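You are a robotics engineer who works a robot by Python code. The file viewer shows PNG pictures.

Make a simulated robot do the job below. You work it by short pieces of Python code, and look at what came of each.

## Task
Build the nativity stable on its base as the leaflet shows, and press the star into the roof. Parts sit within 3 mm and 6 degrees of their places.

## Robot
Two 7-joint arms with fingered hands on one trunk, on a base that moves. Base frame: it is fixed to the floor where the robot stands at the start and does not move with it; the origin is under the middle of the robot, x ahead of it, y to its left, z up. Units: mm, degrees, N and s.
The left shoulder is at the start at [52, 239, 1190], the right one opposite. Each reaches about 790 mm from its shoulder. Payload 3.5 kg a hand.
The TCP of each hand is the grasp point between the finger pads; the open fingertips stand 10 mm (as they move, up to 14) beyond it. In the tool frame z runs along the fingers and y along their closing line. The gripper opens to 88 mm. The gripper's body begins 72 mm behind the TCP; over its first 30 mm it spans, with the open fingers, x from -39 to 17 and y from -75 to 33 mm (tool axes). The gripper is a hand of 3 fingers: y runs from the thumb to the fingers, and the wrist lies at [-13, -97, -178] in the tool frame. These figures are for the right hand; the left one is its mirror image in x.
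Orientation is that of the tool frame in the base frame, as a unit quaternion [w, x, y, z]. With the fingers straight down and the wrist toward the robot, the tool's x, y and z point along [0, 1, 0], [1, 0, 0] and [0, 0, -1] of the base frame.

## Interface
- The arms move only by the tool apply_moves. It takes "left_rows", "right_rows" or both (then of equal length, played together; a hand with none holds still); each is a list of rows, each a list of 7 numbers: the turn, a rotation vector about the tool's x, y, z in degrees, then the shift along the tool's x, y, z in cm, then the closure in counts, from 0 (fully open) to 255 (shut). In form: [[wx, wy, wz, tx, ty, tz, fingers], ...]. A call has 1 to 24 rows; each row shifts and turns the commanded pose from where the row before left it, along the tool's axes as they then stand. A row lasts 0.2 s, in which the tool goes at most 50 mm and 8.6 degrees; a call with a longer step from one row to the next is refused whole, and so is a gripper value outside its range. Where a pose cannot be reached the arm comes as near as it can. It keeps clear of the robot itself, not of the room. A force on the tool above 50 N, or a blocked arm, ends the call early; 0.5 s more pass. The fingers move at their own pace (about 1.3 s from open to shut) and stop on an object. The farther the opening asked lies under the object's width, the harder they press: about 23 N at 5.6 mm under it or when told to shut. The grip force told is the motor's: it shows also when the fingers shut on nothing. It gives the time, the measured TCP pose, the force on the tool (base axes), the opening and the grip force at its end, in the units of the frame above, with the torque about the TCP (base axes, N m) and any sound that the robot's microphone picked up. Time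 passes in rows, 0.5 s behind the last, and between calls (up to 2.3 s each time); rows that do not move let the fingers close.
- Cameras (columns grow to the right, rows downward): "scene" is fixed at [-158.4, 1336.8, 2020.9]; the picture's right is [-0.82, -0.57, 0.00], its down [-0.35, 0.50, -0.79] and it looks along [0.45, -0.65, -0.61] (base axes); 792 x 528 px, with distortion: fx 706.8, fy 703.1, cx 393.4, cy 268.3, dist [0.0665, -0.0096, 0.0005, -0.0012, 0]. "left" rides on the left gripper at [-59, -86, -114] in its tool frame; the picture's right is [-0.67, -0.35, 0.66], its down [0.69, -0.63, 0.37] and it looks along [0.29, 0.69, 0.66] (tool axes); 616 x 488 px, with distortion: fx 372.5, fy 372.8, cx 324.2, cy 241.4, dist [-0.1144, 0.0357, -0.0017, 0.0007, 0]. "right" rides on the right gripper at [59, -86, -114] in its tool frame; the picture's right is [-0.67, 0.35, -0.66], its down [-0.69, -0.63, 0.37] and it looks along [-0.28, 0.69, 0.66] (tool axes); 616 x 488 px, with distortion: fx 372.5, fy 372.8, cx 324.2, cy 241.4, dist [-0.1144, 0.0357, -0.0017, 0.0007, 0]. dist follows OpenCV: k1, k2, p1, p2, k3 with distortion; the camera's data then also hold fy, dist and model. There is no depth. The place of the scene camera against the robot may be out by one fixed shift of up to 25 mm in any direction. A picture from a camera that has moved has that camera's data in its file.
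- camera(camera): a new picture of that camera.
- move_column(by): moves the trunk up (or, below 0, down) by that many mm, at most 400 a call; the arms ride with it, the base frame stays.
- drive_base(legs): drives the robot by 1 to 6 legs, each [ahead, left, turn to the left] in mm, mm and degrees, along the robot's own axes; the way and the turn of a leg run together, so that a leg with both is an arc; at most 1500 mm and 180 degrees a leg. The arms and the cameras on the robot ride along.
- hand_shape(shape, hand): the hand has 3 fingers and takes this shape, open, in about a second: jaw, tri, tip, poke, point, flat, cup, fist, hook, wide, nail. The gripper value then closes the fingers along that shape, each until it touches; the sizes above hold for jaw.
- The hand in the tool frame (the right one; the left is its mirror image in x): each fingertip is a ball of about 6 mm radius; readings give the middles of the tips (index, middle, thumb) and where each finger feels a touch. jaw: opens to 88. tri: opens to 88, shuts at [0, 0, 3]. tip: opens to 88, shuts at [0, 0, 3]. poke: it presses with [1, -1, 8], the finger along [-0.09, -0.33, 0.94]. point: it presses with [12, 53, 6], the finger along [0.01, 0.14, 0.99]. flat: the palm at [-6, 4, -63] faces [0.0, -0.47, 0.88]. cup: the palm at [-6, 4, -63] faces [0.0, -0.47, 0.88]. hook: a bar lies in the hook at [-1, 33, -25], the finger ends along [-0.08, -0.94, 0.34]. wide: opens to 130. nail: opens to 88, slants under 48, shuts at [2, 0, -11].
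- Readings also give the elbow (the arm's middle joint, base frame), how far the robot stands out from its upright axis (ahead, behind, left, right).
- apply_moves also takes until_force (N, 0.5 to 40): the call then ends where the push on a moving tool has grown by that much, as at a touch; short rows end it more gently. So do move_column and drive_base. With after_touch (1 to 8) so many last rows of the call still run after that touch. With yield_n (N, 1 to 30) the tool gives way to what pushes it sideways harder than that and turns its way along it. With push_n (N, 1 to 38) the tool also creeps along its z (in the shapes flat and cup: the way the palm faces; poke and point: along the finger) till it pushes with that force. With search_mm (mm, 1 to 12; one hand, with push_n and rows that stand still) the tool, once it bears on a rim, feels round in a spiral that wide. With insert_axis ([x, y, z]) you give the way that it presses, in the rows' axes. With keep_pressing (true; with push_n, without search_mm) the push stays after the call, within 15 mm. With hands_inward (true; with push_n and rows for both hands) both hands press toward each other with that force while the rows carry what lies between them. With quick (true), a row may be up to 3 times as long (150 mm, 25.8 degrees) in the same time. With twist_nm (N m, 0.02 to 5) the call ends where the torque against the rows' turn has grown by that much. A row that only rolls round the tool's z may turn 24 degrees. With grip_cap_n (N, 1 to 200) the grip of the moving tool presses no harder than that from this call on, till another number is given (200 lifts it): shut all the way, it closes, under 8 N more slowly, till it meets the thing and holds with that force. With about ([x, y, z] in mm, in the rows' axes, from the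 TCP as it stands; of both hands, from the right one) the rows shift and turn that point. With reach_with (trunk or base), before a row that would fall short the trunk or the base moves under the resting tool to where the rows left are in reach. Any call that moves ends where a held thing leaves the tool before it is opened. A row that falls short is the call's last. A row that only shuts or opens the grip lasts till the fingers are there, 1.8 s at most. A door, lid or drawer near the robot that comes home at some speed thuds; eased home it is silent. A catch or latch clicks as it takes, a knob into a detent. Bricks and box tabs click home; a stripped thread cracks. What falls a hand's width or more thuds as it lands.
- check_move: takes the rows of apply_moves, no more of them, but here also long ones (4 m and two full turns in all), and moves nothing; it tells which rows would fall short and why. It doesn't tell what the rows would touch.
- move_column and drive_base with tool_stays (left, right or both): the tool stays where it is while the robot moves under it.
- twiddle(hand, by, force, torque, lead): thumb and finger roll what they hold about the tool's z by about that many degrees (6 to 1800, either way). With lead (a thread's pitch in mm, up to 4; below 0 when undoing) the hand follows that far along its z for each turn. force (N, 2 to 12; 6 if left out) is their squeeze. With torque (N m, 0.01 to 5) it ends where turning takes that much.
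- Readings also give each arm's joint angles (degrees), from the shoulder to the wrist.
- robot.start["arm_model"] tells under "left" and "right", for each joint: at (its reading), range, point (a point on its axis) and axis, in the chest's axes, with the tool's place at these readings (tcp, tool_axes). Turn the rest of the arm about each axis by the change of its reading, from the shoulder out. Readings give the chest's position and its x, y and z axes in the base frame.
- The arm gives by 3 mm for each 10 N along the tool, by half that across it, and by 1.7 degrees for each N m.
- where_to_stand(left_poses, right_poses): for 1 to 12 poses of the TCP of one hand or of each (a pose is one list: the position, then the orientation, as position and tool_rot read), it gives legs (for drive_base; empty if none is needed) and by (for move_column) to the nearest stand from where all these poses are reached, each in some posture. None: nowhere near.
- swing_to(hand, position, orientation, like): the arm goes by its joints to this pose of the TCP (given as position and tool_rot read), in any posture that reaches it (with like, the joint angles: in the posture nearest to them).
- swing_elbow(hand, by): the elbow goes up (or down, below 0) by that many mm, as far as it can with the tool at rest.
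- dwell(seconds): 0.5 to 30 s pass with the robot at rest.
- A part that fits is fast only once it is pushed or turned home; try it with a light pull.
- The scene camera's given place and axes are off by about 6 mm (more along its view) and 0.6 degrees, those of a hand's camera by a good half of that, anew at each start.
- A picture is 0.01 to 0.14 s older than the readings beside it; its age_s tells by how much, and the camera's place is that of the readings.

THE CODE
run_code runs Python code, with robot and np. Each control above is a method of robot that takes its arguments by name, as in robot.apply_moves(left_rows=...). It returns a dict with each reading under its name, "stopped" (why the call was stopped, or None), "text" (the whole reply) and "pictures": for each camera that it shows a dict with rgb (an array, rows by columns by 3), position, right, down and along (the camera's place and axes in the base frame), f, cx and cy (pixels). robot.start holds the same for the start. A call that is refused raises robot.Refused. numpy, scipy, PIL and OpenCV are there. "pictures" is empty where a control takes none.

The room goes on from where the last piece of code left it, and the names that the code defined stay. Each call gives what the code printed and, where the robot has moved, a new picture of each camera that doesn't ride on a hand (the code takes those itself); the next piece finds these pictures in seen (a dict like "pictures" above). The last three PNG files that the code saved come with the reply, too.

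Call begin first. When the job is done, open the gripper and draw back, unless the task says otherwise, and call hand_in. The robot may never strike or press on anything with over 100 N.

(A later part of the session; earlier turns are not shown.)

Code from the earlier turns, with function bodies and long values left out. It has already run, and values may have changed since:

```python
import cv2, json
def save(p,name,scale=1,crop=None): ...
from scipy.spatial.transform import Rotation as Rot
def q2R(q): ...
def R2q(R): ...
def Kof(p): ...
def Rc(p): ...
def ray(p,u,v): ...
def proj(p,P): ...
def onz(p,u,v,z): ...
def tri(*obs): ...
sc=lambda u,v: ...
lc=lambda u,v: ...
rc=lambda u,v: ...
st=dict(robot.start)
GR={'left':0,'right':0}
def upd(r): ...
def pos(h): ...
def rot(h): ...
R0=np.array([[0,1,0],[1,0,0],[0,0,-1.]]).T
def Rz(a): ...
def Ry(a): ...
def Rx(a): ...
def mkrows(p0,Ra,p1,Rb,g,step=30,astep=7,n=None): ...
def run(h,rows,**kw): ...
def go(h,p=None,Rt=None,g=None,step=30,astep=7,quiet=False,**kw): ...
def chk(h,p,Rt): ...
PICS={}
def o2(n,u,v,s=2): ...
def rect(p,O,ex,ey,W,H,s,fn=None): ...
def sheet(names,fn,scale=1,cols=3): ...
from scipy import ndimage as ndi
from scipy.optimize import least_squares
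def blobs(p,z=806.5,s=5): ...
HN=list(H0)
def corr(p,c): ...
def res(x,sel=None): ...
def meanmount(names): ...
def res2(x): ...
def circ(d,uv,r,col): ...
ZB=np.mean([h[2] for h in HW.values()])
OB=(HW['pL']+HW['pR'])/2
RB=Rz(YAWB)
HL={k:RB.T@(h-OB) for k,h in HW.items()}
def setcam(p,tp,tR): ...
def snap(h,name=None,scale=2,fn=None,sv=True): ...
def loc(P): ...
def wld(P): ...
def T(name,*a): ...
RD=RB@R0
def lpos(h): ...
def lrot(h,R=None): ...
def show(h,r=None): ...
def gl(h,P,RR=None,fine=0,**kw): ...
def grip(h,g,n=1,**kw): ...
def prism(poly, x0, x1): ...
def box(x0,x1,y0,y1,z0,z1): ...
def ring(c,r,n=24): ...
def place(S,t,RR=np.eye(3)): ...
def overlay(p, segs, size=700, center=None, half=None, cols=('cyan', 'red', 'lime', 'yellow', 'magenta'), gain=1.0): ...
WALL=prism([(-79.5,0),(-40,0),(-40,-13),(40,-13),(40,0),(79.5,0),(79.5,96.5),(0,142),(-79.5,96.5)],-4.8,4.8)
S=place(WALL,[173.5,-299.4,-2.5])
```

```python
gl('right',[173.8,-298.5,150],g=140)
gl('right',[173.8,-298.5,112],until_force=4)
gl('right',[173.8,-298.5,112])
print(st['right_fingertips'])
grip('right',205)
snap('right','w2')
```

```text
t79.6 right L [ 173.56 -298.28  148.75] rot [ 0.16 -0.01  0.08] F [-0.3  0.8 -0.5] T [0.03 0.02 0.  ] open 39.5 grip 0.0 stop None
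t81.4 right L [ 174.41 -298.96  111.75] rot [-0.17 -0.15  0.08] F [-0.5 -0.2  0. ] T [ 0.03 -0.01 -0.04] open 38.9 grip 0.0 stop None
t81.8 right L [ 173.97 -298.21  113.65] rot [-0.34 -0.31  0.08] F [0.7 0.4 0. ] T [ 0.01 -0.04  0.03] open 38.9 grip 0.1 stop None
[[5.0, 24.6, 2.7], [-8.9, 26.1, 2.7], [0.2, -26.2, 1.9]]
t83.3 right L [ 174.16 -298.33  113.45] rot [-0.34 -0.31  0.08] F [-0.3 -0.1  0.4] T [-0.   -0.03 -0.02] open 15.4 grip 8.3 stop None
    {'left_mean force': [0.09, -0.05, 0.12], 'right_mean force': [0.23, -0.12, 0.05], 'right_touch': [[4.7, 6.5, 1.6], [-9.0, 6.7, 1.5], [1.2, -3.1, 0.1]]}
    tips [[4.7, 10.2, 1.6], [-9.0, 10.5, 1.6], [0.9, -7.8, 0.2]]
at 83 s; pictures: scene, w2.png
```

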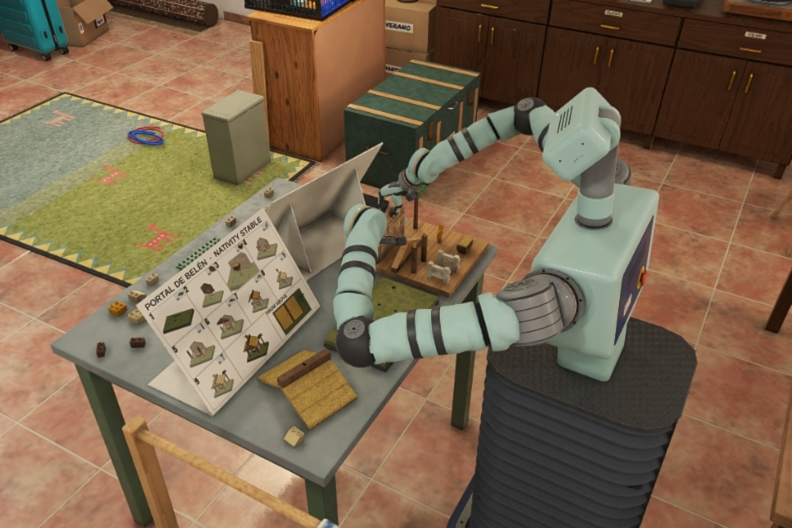

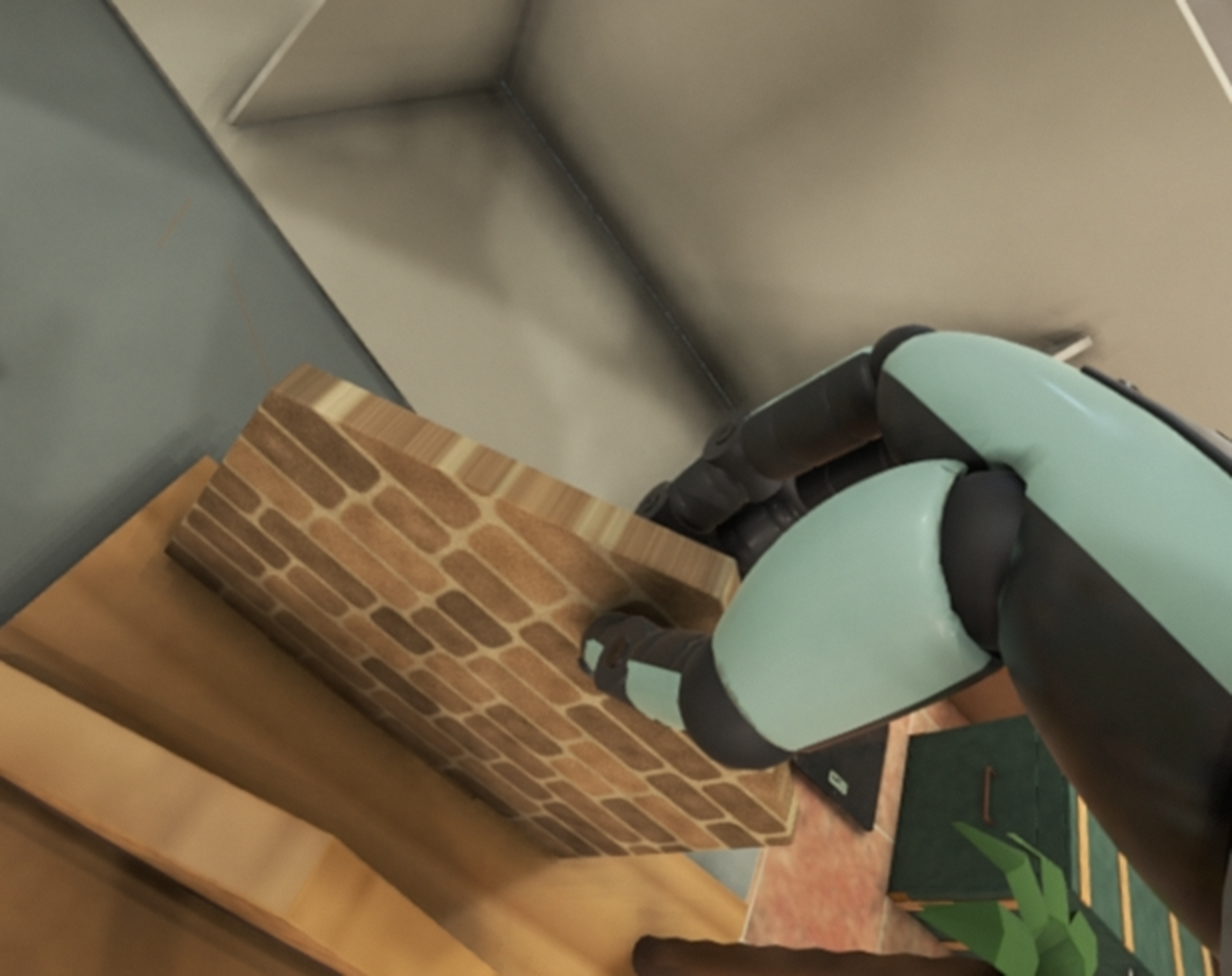

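```python
grip('right',255,2)
def rel(h,d,step=30,**kw):
    return go(h,pos(h)+RB@np.array(d,float),rot(h),step=step,**kw)
rel('right',[0,0,20],step=4,until_force=8)
rel('right',[0,0,20],step=10)
print(st['right_fingertips'],st.get('right_touch'))
p=snap('right','w3');snap('left','w4',sv=False)
S=place(WALL,lpos('right')+[0,-1,-116])
sheet([overlay(n,S) for n in ['w3','w4']],'a.png',1,2)
```

```text
t84.2 right L [ 174.95 -298.5   113.55] rot [-0.25 -0.23  0.24] F [0.7 1.2 0.9] T [-0.01 -0.06  0.04] open 9.4 grip 22.7 stop None
    {'left_mean force': [0.01, -0.05, -0.06], 'right_mean force': [-0.08, 0.04, 0.77], 'right_touch': [[1.4, 6.9, 1.6], [-7.9, 5.6, 2.4], [0.2, -4.3, 0.4]]}
    tips [[1.4, 8.1, 2.7], [-10.1, 8.3, 1.8], [-0.3, -8.0, 1.2]]
t85.6 right L [ 172.87 -298.12  133.15] rot [-0.1  -0.4   0.08] F [-0.2  0.1 -1.1] T [ 0.01 -0.    0.02] open 8.5 grip 23.1 stop None
    {'right_touch': [[2.9, 5.3, 1.6], [-8.1, 4.5, 2.3], [0.2, -4.1, 0.4]]}
t86.5 right L [ 174.56 -298.37  153.85] rot [-0.1  -0.4   0.08] F [ 0.5 -0.5 -1.8] T [-0.02  0.02  0.02] open 8.6 grip 23.1 stop None
    {'right_touch': [[2.3, 5.4, 2.5], [-8.1, 5.5, 2.8], [0.2, -4.1, 1.0]]}
[[2.2, 9.5, 2.0], [-10.1, 8.3, 1.8], [-0.3, -8.0, 1.2]] [[2.3, 5.4, 2.5], [-8.1, 5.5, 2.8], [0.2, -4.1, 1.0]]
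at 86 s; pictures: scene, w3.png, a.png
```

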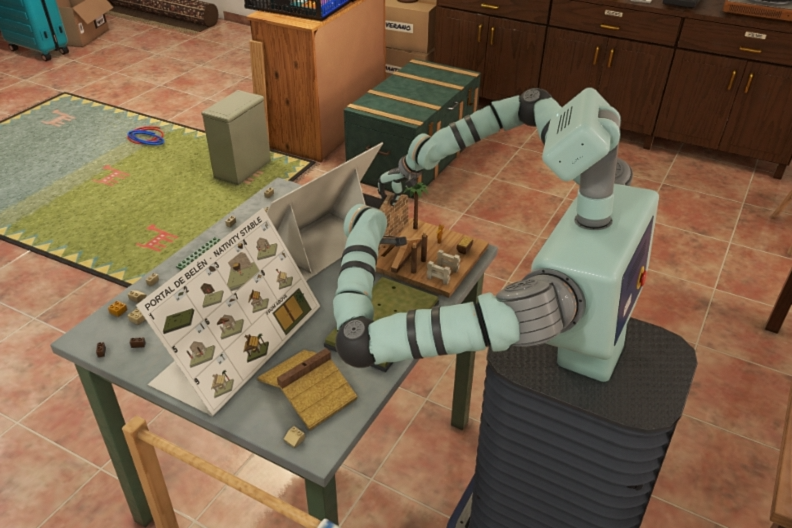

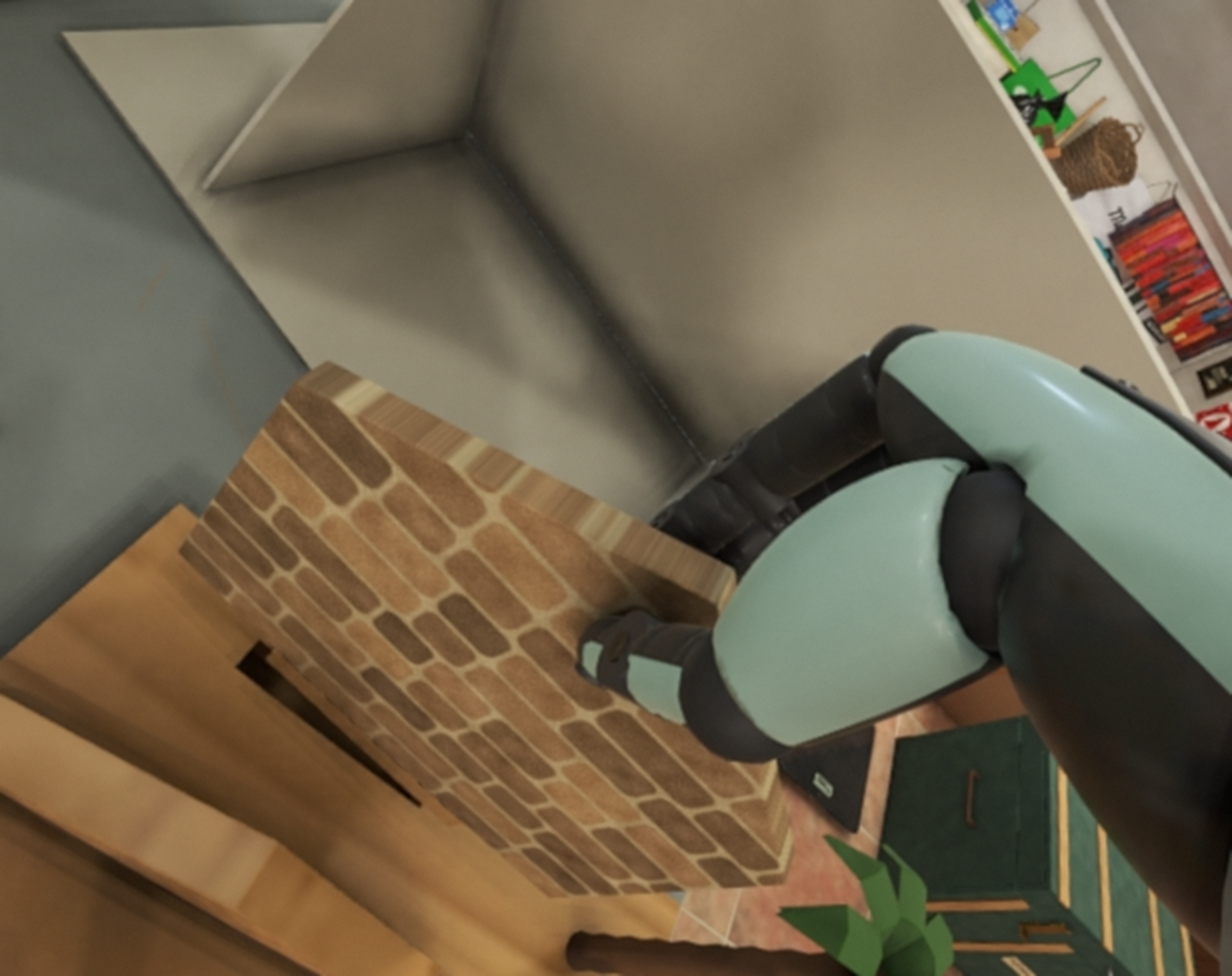

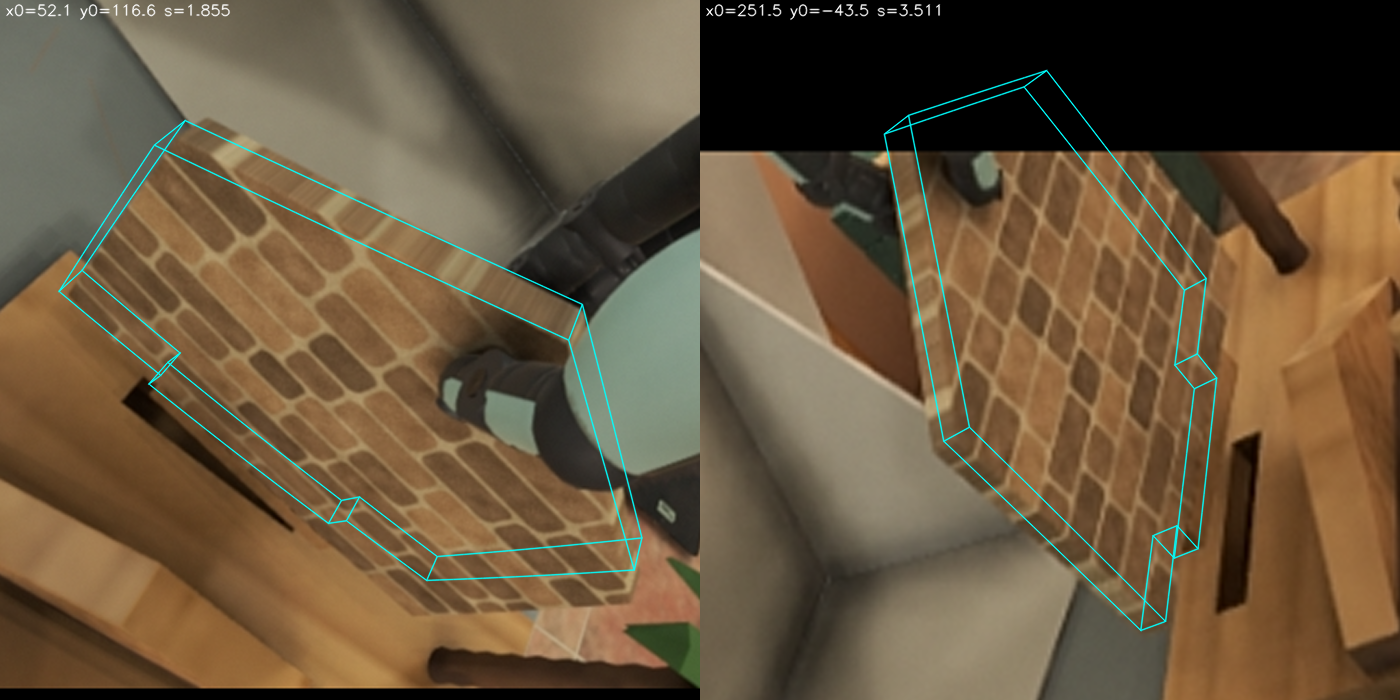

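```python
def RV(v): return Rot.from_rotvec(np.radians(v)).as_matrix()
def fitpts(obs,x0,prior=None):
    # obs: (pic,modelpt,u,v) in raw px ; x = local t(3), rotvec deg(3)
    def f(x):
        o=[]
        for n,M,u,v in obs: o+=list(proj(PICS[n],wld(RV(x[3:])@np.array(M,float)+x[:3]))[0]-[u,v])
        if prior is not None: o+=list((x-x0)/np.array(prior))
        return np.array(o)
    s=least_squares(f,np.array(x0,float));print('fit',s.x,'res',s.fun[:2*len(obs)].round(1));return s.x
h2=lambda u,v:((u+.5)/2-.5,(v+.5)/2-.5)
def hp(p,s1=0.8,s2=7):
    g=np.log(p['rgb'].astype(float).mean(2)+5);return ndi.gaussian_filter(g,s1)-ndi.gaussian_filter(g,s2)
def samp(im,uv): return ndi.map_coordinates(im,[uv[:,1],uv[:,0]],order=1,mode='nearest')
yy,zz=np.meshgrid(np.arange(-74,75,1.5),np.arange(6,135,1.5));m=zz<142-np.abs(yy)*.572-8
WP=np.c_[np.full(m.sum(),-4.8),yy[m],zz[m]]
WT=samp(hp(PICS['t1']),proj(PICS['t1'],wld(WP+[173.5,-299.4,-2.5])))
def fittex(names,x0,WP=WP,WT=WT):
    x=np.array(x0,float)
    for s1 in (2,0.9):
        D=[]
        for n in names:
            p=PICS[n];uv=proj(p,wld(WP@RV(x[3:]).T+x[:3]))
            rgb=p['rgb'].astype(float);ok=(rgb[...,0]>rgb[...,1]*1.12)&(rgb[...,0]>55);ok=ndi.binary_erosion(ndi.binary_closing(ok),iterations=5)
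            v=(samp(ok.astype(float),uv)>.9)&(uv[:,0]>5)&(uv[:,0]<610)&(uv[:,1]>5)&(uv[:,1]<482)
            D.append((p,hp(p,s1),v))
        def f(x):
            o=[]
            for p,im,v in D:
                a=samp(im,proj(p,wld(WP[v]@RV(x[3:]).T+x[:3])));b=WT[v]
                o.append((a-a.mean())/a.std()-(b-b.mean())/b.std())
            return np.concatenate(o)
        s=least_squares(f,x,diff_step=None,x_scale=1,jac='3-point',loss='soft_l1');x=s.x
    print('tex',x,'ncc',1-np.mean(s.fun**2)/2,[int(d[2].sum()) for d in D]);return x
xw=fitpts([('w3',[-4.8,79.5,96.5],*h2(285,393)),('w3',[4.8,79.5,96.5],*h2(326,362)),('w3',[-4.8,79.5,0],*h2(179,551)),('w3',[-4.8,-79.5,0],*h2(553,896)),('w3',[-4.8,-79.5,96.5],*h2(783,882))],[174,-299,38,0,0,0])
fittex(['w3'],xw);fittex(['w4'],xw);xw=fittex(['w3','w4'],xw)
def tolocal_tool(p): return loc(p['tp']),RB.T@p['tR']
def inhand(p,x):
    t,Rt=tolocal_tool(p);return Rt.T@(x[:3]-t),Rt.T@RV(x[3:])
IH=inhand(PICS['w3'],xw);print(IH[0],np.degrees(Rot.from_matrix(R0@IH[1]).as_rotvec()))
S=place(WALL,xw[:3],RV(xw[3:]))
sheet([overlay(n,S) for n in ['w3','w4']],'a.png',1,2)
```

```text
fit [ 169.61 -302.09   36.73   -0.68    1.57   -4.75] res [ 1.8 -2.4 -1.7  2.1 -0.5  0.4  0.7 -0.8 -0.3  0.7]
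tex [ 169.01 -302.62   37.6    -0.64    2.28   -5.45] ncc 0.8606354101101182 [6703]
tex [ 169.49 -301.57   37.28   -0.55    2.47   -5.11] ncc 0.8308398386507962 [5953]
tex [ 169.36 -302.68   37.12   -0.8     2.3    -5.61] ncc 0.8215771724868655 [6708, 5837]
[ -4.15  -5.92 116.83] [-0.71  2.66 -5.74]
at 86 s; pictures: a.png
```

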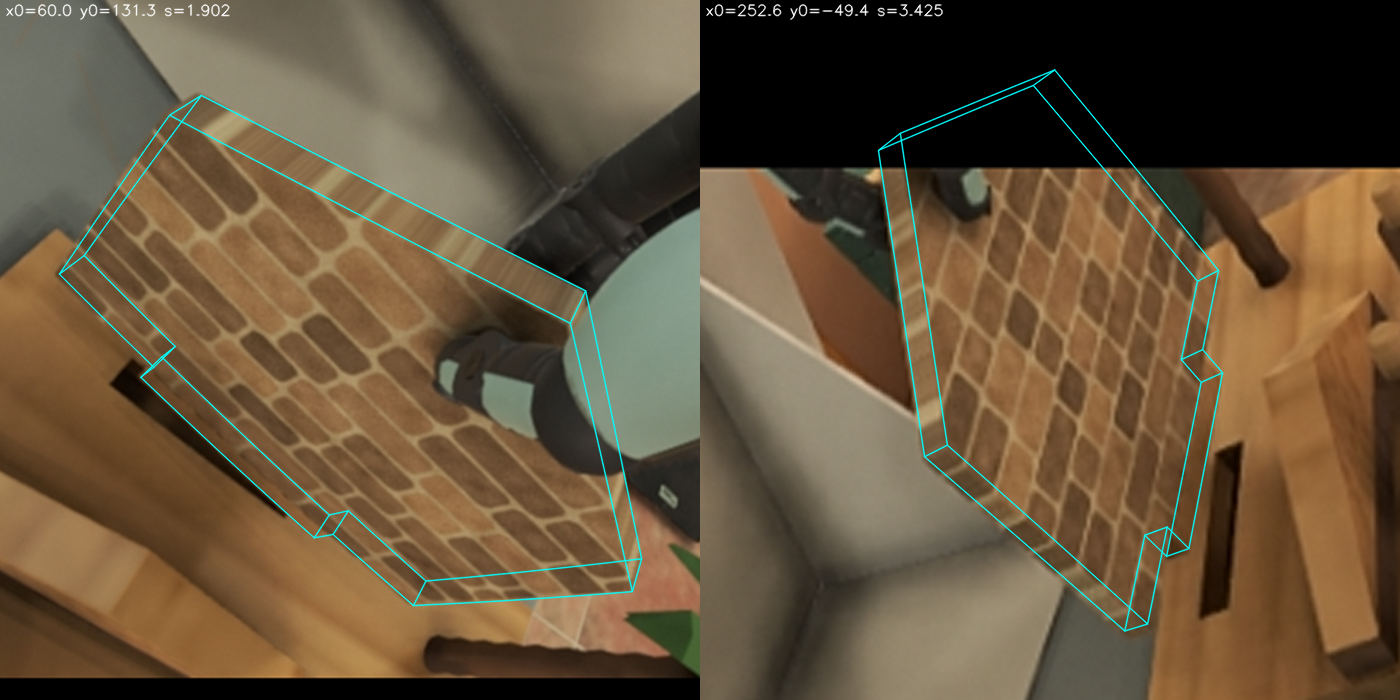

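```python
def toolfor(IH,t,RR=np.eye(3)):
    # tool pose (local pos, local extra rotation) putting the held part at t,RR
    Rt=RR@IH[1].T; return np.array(t,float)-Rt@IH[0], Rt@R0.T
def regbase(p,verbose=True):
    if isinstance(p,str): p=PICS[p]
    ob=[]
    for P,a,_ in blobs(p,z=ZB):
        d=[np.linalg.norm(loc(P)[:2]-HL[k][:2]) for k in HN];j=int(np.argmin(d))
        exp={'slot':865,'mang':364,'palm':91,'pR':91,'pL':91}.get(HN[j],55.5)*1.014
        if d[j]<5 and abs(a/exp-1)<0.08: ob.append((HN[j],proj(p,P)[0],(loc(P)-HL[HN[j]])[:2]))
    if not ob: print('no holes');return None
    if verbose: print('holes',[(o[0],o[2].round(1).tolist()) for o in ob])
    tp,tR=p['tp'].copy(),p['tR'].copy();q=dict(p)
    def f(x):
        setcam(q,tp+x[:3],RV(x[3:])@tR)
        return np.r_[((proj(q,wld([HL[o[0]] for o in ob]))-np.array([o[1] for o in ob]))/.15).ravel(),x[:3]/.6,x[3:]/.1]
    x=least_squares(f,np.zeros(6)).x;setcam(p,tp+x[:3],RV(x[3:])@tR)
    if verbose: print('  reg shift',x)
    return x
gl('left',[20,175,140],Rz(-60))
rel('right',[0,0,45],step=15)
gl('right',[174,-120,200],step=20)
P,RR=toolfor(IH,[95.7,0,35]);print(P)
gl('right',P,RR,step=15,fine=1)
snap('right','w5',sv=False);snap('left','w6')
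regbase('w5');regbase('w6')
xw=np.array([95.7,0,35,0,0,0]);fittex(['w5'],xw);fittex(['w6'],xw);xw=fittex(['w5','w6'],xw)
SLOT=box(95.7-5.3,95.7+5.3,-40.5,40.5,0,0)
sheet([overlay(n,[place(WALL,xw[:3],RV(xw[3:])),SLOT]) for n in ['w5','w6']],'a.png',1,2)
```

```text
t88.9 left L [ 21.38 177.78 142.15] rot [  0.1    0.42 -59.86] F [ 0.7 -0.9 -0.3] T [-0.02 -0.01  0.  ] open 87.7 grip 0.1 stop None
    {'right_touch': [[1.3, 6.5, 1.7], [-8.0, 5.1, 1.8], [-0.8, -4.6, 1.5]]}
t89.9 right L [ 173.85 -298.4   198.75] rot [-0.26 -0.39  0.08] F [ 0.2  0.3 -1. ] T [-0.   -0.01  0.  ] open 8.5 grip 23.5 stop None
    {'right_touch': [[1.7, 6.1, 1.7], [-10.4, 6.1, 1.4], [-0.9, -4.9, 1.4]]}
t92.9 right L [ 175.45 -118.15  201.25] rot [0.08 0.08 0.08] F [-0.2  0.  -1.2] T [-0.04 -0.01 -0.01] open 6.3 grip 22.6 stop None
    {'right_touch': [[6.5, 5.4, 3.9], [-11.3, 5.9, 3.2], [-1.1, -3.7, 2.5]]}
[ 95.83   3.02 152.02]
t96.2 right L [ 94.88   2.17 152.15] rot [ 0.53 -2.62  6.01] F [ 0.2 -0.1 -1.3] T [ 0.01 -0.05  0.01] open 5.8 grip 22.2 stop None
    {'right_touch': [[6.1, 4.7, 3.0], [-9.9, 5.5, 2.5], [0.3, -4.3, 1.5]]}
holes [('fRb', [-1.4, 0.1]), ('fLb', [-1.6, -0.3]), ('mang', [-1.4, -0.3])]
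  reg shift [ 1.05  0.39  0.75 -0.   -0.08 -0.08]
holes [('palm', [-0.8, -1.6]), ('fRb', [-0.9, -1.4]), ('fLb', [-1.1, -1.2]), ('mang', [-1.1, -1.4]), ('fRf', [-1.1, -1.2]), ('fLf', [-1.1, -1.1]), ('pR', [-1.1, -1.3]), ('pL', [-1.3, -1.1])]
  reg shift [ 1.24  0.94 -0.15  0.05 -0.   -0.03]
tex [92.78 -0.51 35.21 -0.14  1.38  5.48] ncc 0.853915119046809 [6628]
tex [92.37  1.01 35.2   0.02  1.53  5.49] ncc 0.8478514710817432 [6569]
tex [93.16 -0.66 34.33 -0.2   1.54  5.36] ncc 0.8408842794236595 [6634, 6550]
at 96 s; pictures: scene, w6.png, a.png
```

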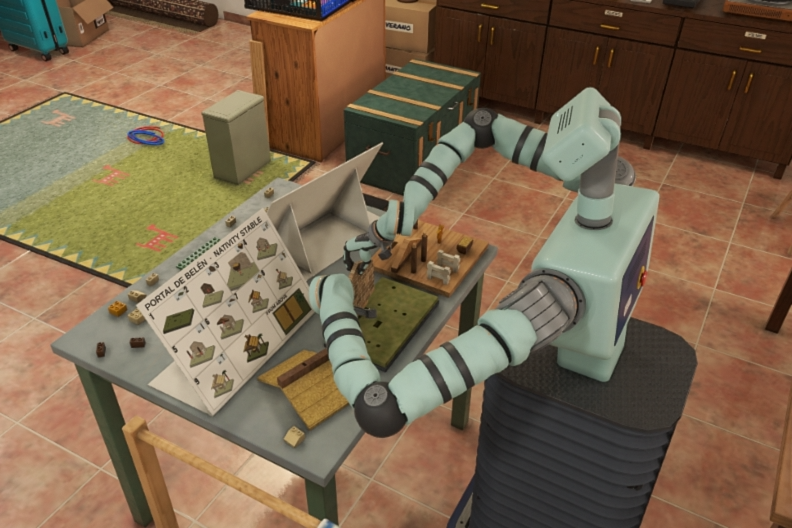

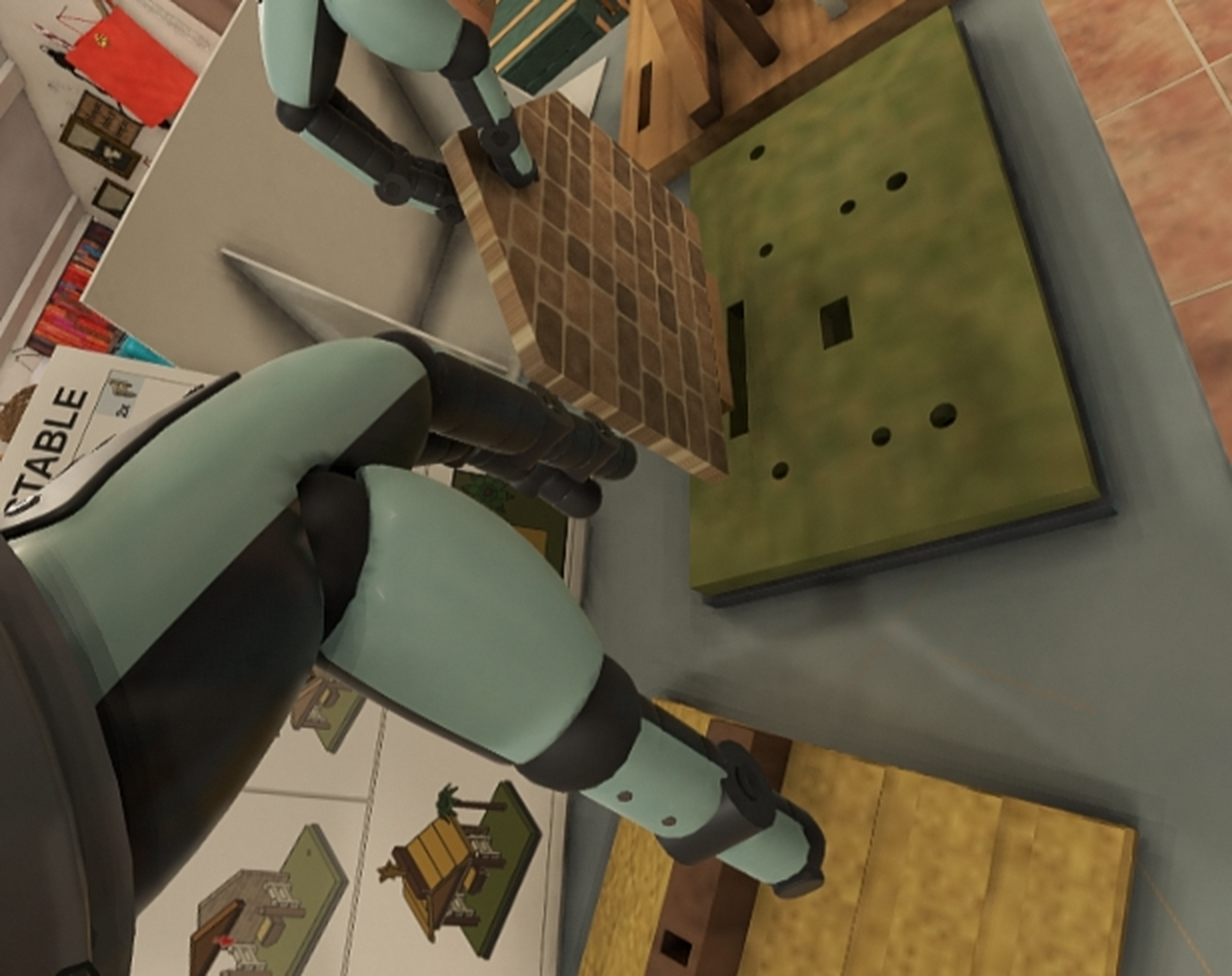

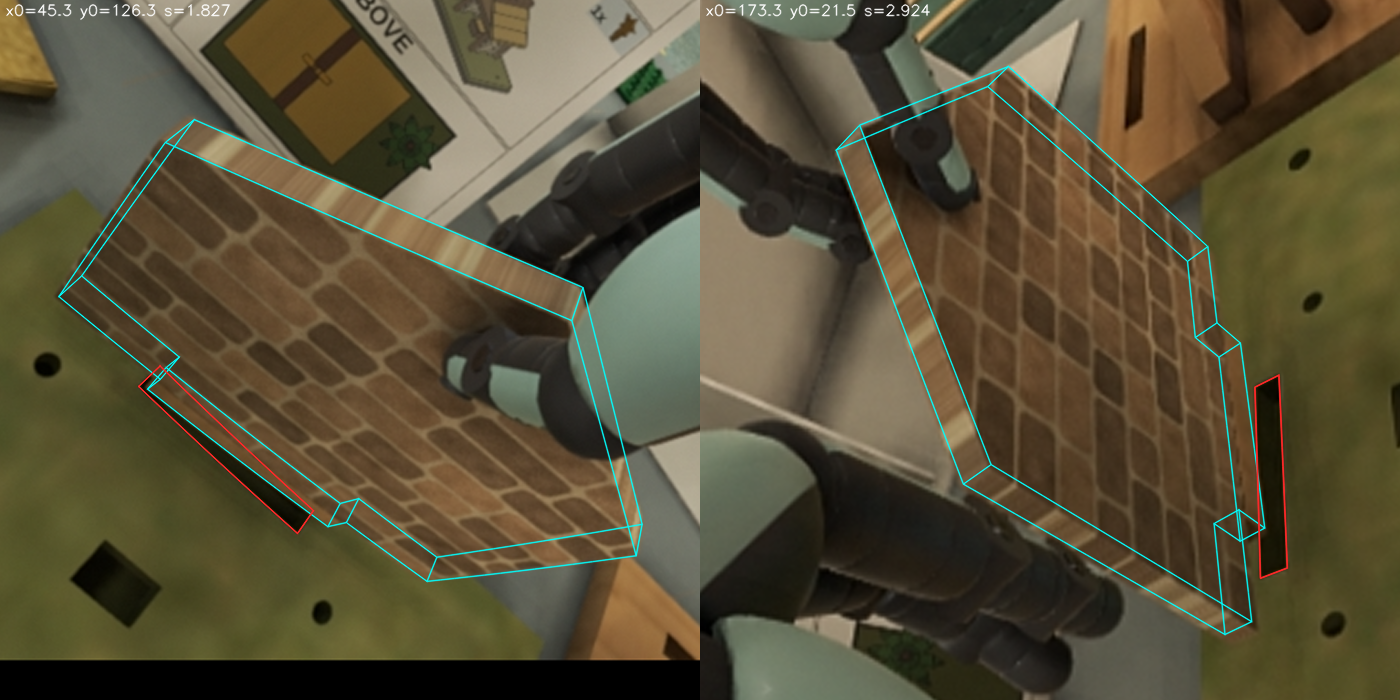

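```python
def carry(h,x,t,RR=np.eye(3),**kw):
    # move so that a part now at x (local t, rotvec) gets to t,RR
    dR=RR@RV(x[3:]).T
    P=np.array(t,float)+dR@(lpos(h)-x[:3])
    return go(h,wld(P),RB@dR@RB.T@rot(h),**kw)
for zt in (22,17):
    carry('right',xw,[95.7,0,zt],step=5,astep=2)
    upd(robot.dwell(seconds=1))
    snap('right','w5',sv=False);snap('left','w6',sv=False)
    regbase('w5');regbase('w6')
    xw=np.array([95.7,0,zt,0,0,0]);fittex(['w5'],xw);fittex(['w6'],xw);xw=fittex(['w5','w6'],xw)
    print('tab bottom',xw[:3]+RV(xw[3:])@[0,0,-13])
sheet([overlay(n,[place(WALL,xw[:3],RV(xw[3:])),SLOT],center=[95,0,5],half=70) for n in ['w5','w6']]+[overlay(n,[],center=[95,0,5],half=70,gain=1.5) for n in ['w5','w6']],'a.png',1,2)
```

```text
t97.2 right L [ 95.47   3.12 141.35] rot [ 0.86 -4.34  0.41] F [-0.4  0.7 -1.7] T [-0.01 -0.03  0.  ] open 5.8 grip 23.3 stop None
    {'right_touch': [[6.5, 5.3, 2.8], [-9.5, 4.9, 1.6], [0.2, -4.7, 1.7]]}
holes [('fRb', [-1.0, 0.5]), ('fLb', [-0.9, 0.2]), ('mang', [-1.0, 0.2])]
  reg shift [ 0.77  0.03  0.25 -0.07 -0.06  0.  ]
holes [('palm', [-0.7, -1.6]), ('fRb', [-1.0, -1.4]), ('fLb', [-1.0, -1.2]), ('mang', [-1.1, -1.5]), ('fRf', [-1.1, -1.3]), ('fLf', [-1.2, -1.2]), ('pR', [-1.2, -1.4]), ('pL', [-1.4, -1.1])]
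  reg shift [ 1.27  0.93 -0.34  0.04 -0.02 -0.03]
tex [95.54  1.18 23.68  0.51 -0.07 -1.22] ncc 0.8416538699121395 [6646]
tex [95.01  2.24 23.65  0.49  0.08 -1.56] ncc 0.8723249413965529 [6619]
tex [95.79  0.92 22.89  0.39  0.08 -1.45] ncc 0.8482513474987411 [6662, 6628]
tab bottom [95.78  1.01  9.9 ]
t98.9 right L [ 95.1    3.56 135.85] rot [ 0.37 -4.48  2.03] F [0.1 0.5 0.7] T [-0.01  0.02 -0.02] open 6.1 grip 22.8 stop None
    {'right_touch': [[7.5, 5.4, 3.1], [-9.7, 5.0, 2.5], [1.4, -4.5, 2.5]]}
holes [('fRb', [-1.0, 0.5]), ('fLb', [-0.9, 0.1]), ('mang', [-0.9, 0.1])]
  reg shift [ 0.71  0.12  0.39 -0.07 -0.06 -0.02]
holes [('palm', [-0.8, -1.7]), ('mang', [-1.1, -1.5]), ('fRf', [-1.1, -1.4]), ('fLf', [-1.1, -1.2]), ('pR', [-1.2, -1.4]), ('pL', [-1.3, -1.2])]
  reg shift [ 1.2   0.93 -0.21  0.06 -0.03 -0.03]
tex [93.6   1.7  17.53  0.24  0.64 -1.54] ncc 0.8476393628046143 [6481]
tex [93.03  2.97 17.7   0.42  0.77 -1.44] ncc 0.8877107680523113 [6482]
tex [93.8   1.57 16.91  0.22  0.78 -1.62] ncc 0.8646020411750452 [6496, 6481]
tab bottom [93.62  1.62  3.91]
at 100 s; pictures: scene, a.png
```

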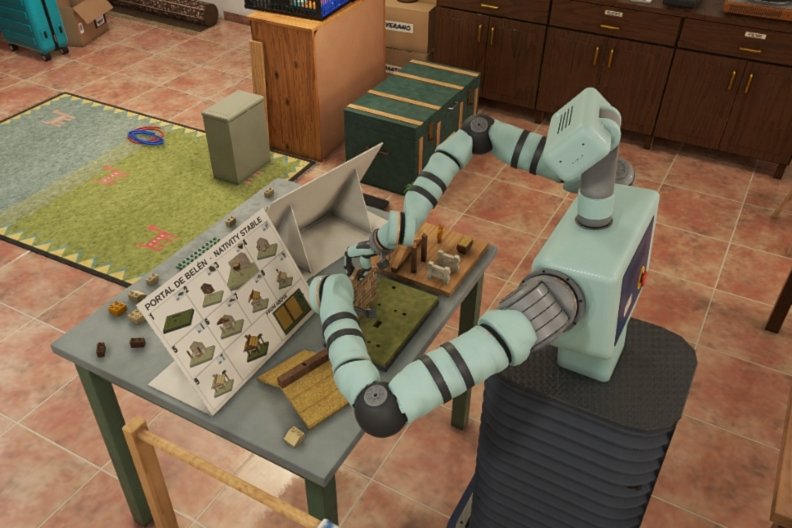

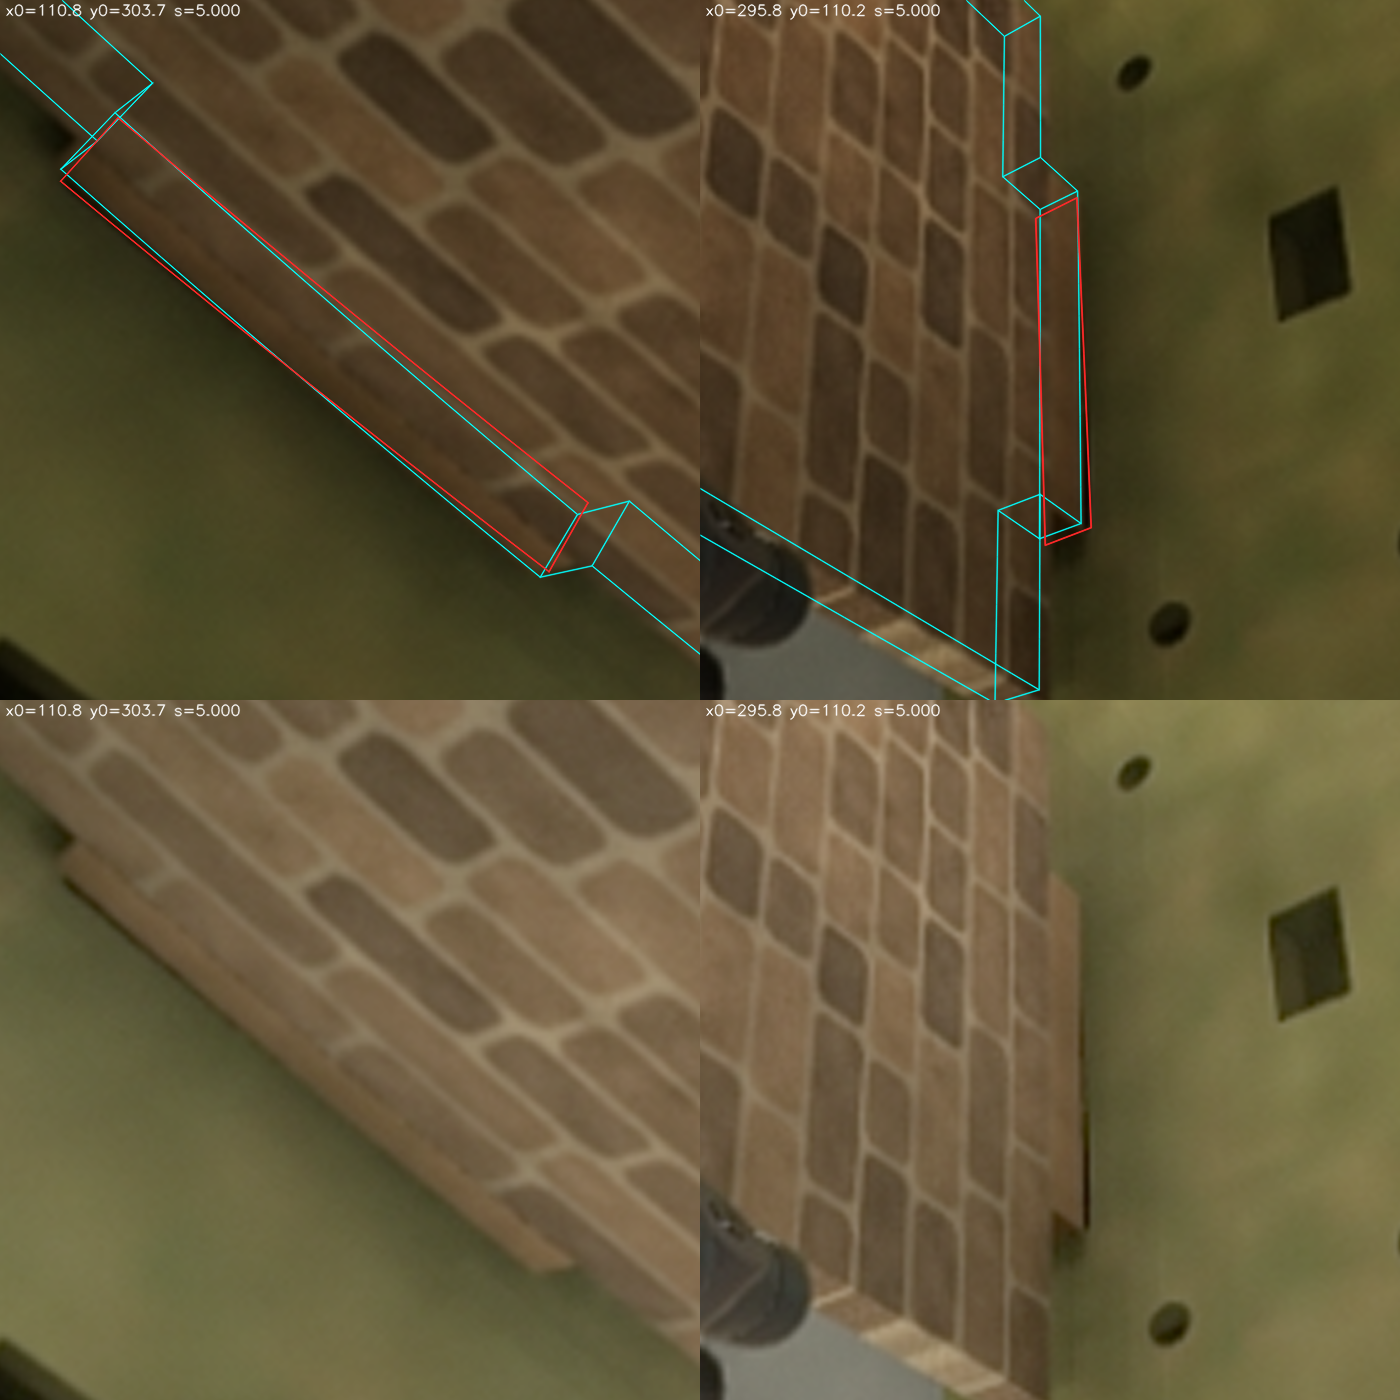

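```python
def zc(n,x0,y0,s): return lambda u,v:(PICS[n],x0+u/s,y0+v/s)
def TL(name,*a):
    X,e=tri(*a);print(f'{name:16s} L',loc(X),' e',e);return loc(X)
A=zc('w5',110.8,303.7,5);B=zc('w6',295.8,110.2,5)
TL('left bot',A(60,175),B(383,528))
TL('right bot',A(532,572),B(378,197))
TL('right top',A(578,568),B(350,172))
snap('right','w7',sv=False);snap('left','w8',sv=False);regbase('w7');regbase('w8')
fittex(['w7','w8'],xw);
```

```text
left bot         L [90.6  41.22  1.7 ]  e [0.35 0.35]
right bot        L [ 87.93 -37.26   3.01]  e [0.09 0.09]
right top        L [ 89.04 -39.17  11.12]  e [0.29 0.29]
holes [('fRb', [-1.0, 0.4]), ('fLb', [-0.9, 0.1]), ('mang', [-0.9, 0.1])]
  reg shift [ 0.71  0.12  0.4  -0.06 -0.06 -0.02]
holes [('palm', [-0.8, -1.7]), ('fLb', [-0.9, -1.2]), ('mang', [-1.1, -1.5]), ('fRf', [-1.1, -1.4]), ('fLf', [-1.2, -1.2]), ('pR', [-1.2, -1.4]), ('pL', [-1.3, -1.2])]
  reg shift [ 1.27  0.9  -0.41  0.04 -0.02 -0.02]
tex [93.83  1.51 16.78  0.2   0.8  -1.62] ncc 0.860793317516577 [6656, 6611]
at 100 s; pictures: none, as the robot has not moved
```

```python
carry('right',xw,[95.6,-0.2,16.5],RV([0,0.4,0.2]),step=5,astep=2)
snap('right','w5',sv=False);snap('left','w6',sv=False);regbase('w5',0);regbase('w6',0)
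xw=fittex(['w5','w6'],[95.6,0,16.5,0,0,0]);tb=xw[:3]+RV(xw[3:])@[0,0,-13];print('tab',tb)
if abs(tb[0]-95.6)<0.6 and abs(tb[1]+.2)<0.8 and abs(xw[5])<0.7:
    rel('right',[0,0,-12],step=2,until_force=3)
    snap('right','w5',sv=False);snap('left','w6',sv=False);regbase('w5',0);regbase('w6',0)
    xw=fittex(['w5','w6'],xw-[0,0,6,0,0,0])
sheet([overlay(n,[],center=[95,0,5],half=70,gain=1.5) for n in ['w5','w6']],'a.png',1,2)
```

```text
t100.6 right L [ 95.13   2.75 134.65] rot [ 0.27 -4.88  3.91] F [0.3 1.2 2.3] T [-0.01  0.04  0.  ] open 6.0 grip 23.1 stop None
    {'right_touch': [[7.3, 4.8, 3.1], [-9.7, 3.4, 2.0], [0.5, -5.4, 2.6]]}
tex [92.82  1.27 17.21  0.87  1.51  0.18] ncc 0.8535229647149852 [6694, 6456]
tab [92.47  1.47  4.22]
at 101 s; pictures: scene, a.png
```

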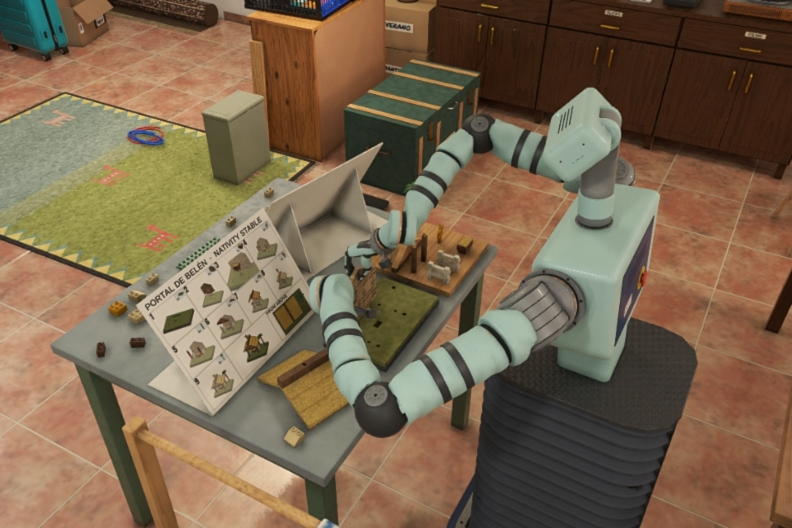

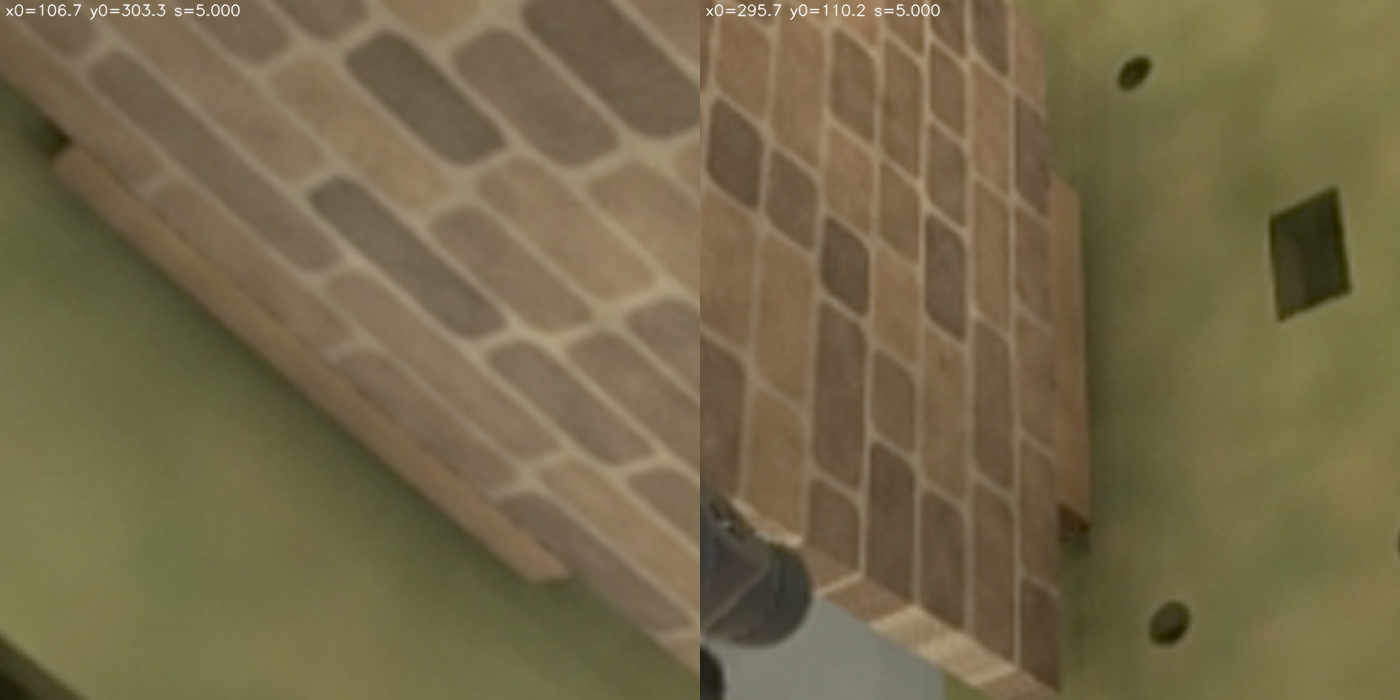

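```python
def measwall(x0):
    snap('right','w5',sv=False);snap('left','w6',sv=False);regbase('w5',0);regbase('w6',0)
    x=fittex(['w5','w6'],x0);tb=x[:3]+RV(x[3:])@[0,0,-15];print('tab',tb);return x,tb
rel('right',[0,0,6],step=3)
xw,tb=measwall(xw+[0,0,5,0,0,0])
for it in range(4):
    if abs(tb[0]-95.5)<0.5 and abs(tb[1]+.2)<0.6 and abs(xw[5])<0.5: break
    carry('right',xw,[95.6,-0.2,22],RV([0,xw[4]*.6,0]),step=5,astep=2)
    xw,tb=measwall([95.6,-.2,22,0,0,0])
```

```text
t101.2 right L [ 96.41   1.33 141.05] rot [ 0.2  -4.8   3.91] F [-0.4  0.1 -1.1] T [-0.04 -0.02  0.  ] open 6.0 grip 23.3 stop None
    {'right_touch': [[6.7, 4.8, 2.8], [-10.3, 4.8, 2.4], [0.7, -4.4, 2.4]]}
tex [97.29 -0.71 21.77  0.03 -0.04  1.05] ncc 0.852555373568556 [6442, 6363]
tab [97.3  -0.7   6.77]
t101.8 right L [ 95.01   3.66 140.75] rot [ 0.2  -4.63  2.76] F [ 0.4  0.2 -1.4] T [ 0.01 -0.   -0.03] open 6.0 grip 23.6 stop None
    {'right_touch': [[5.8, 5.8, 3.3], [-9.7, 5.0, 2.3], [1.7, -4.6, 1.5]]}
tex [94.16  0.22 22.    0.22  0.47  0.29] ncc 0.8529857751124323 [6632, 6520]
tab [94.04  0.28  7.  ]
t102.3 right L [ 96.51   3.53 140.75] rot [-0.04 -4.54  2.19] F [ 0.3 -0.  -2. ] T [-0.02  0.03  0.  ] open 5.9 grip 22.9 stop None
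    {'right_touch': [[5.8, 4.3, 3.2], [-9.4, 5.2, 3.4], [0.8, -5.3, 1.7]]}
tex [97.66  0.53 22.01  0.16 -0.67  6.36] ncc 0.8371014246663261 [6498, 6279]
tab [97.84  0.58  7.01]
t103.6 right L [ 95.31   2.43 140.85] rot [-0.93 -4.58 -3.97] F [-0.3 -0.1 -1.3] T [-0.01  0.   -0.01] open 5.9 grip 23.2 stop None
    {'right_touch': [[6.0, 4.7, 2.8], [-7.6, 4.3, 1.7], [1.5, -5.0, 1.7]]}
tex [96.25 -0.9  22.63 -0.42 -0.63 -1.17] ncc 0.8519370341992656 [6507, 6635]
tab [96.41 -1.02  7.63]
t104.2 right L [ 95.28   2.13 140.65] rot [-0.02 -4.22 -2.51] F [-0.1 -1.1 -1.1] T [ 0.02 -0.01  0.  ] open 5.9 grip 22.8 stop None
    {'right_touch': [[6.1, 3.7, 3.2], [-8.9, 5.1, 1.8], [0.9, -4.9, 2.1]]}
tex [95.62 -0.41 21.58  0.07 -0.49 -0.72] ncc 0.8557268654667244 [6407, 6606]
tab [95.74 -0.39  6.58]
at 104 s; pictures: scene
```

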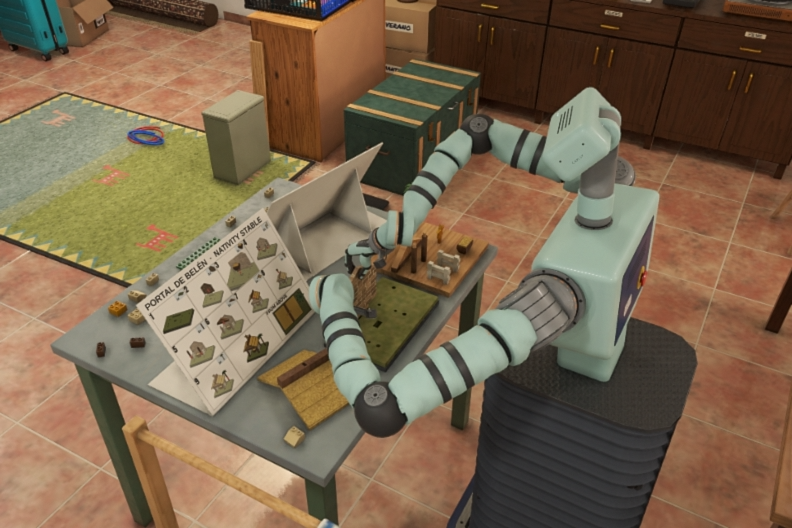

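```python
rel('right',[0,0,-16],step=2,until_force=3)
xw,tb=measwall(xw+[0,0,lpos('right')[2]-140.6,0,0,0])
sheet([overlay(n,[],center=[95,0,5],half=70,gain=1.5) for n in ['w5','w6']],'a.png',1,2)
```

```text
t106.3 right L [ 92.78   1.15 125.65] rot [-0.02 -4.22 -2.51] F [ 0.7  0.2 -0.6] T [-0.02  0.04  0.03] open 5.7 grip 23.2 stop None
    {'right_touch': [[6.2, 5.0, 2.5], [-8.2, 4.4, 1.8], [0.9, -4.5, 2.3]]}
tex [94.96 -0.42  6.05  0.18 -0.26 -0.54] ncc 0.9107243833435793 [5812, 5523]
tab [95.03 -0.37 -8.95]
at 106 s; pictures: scene, a.png
```

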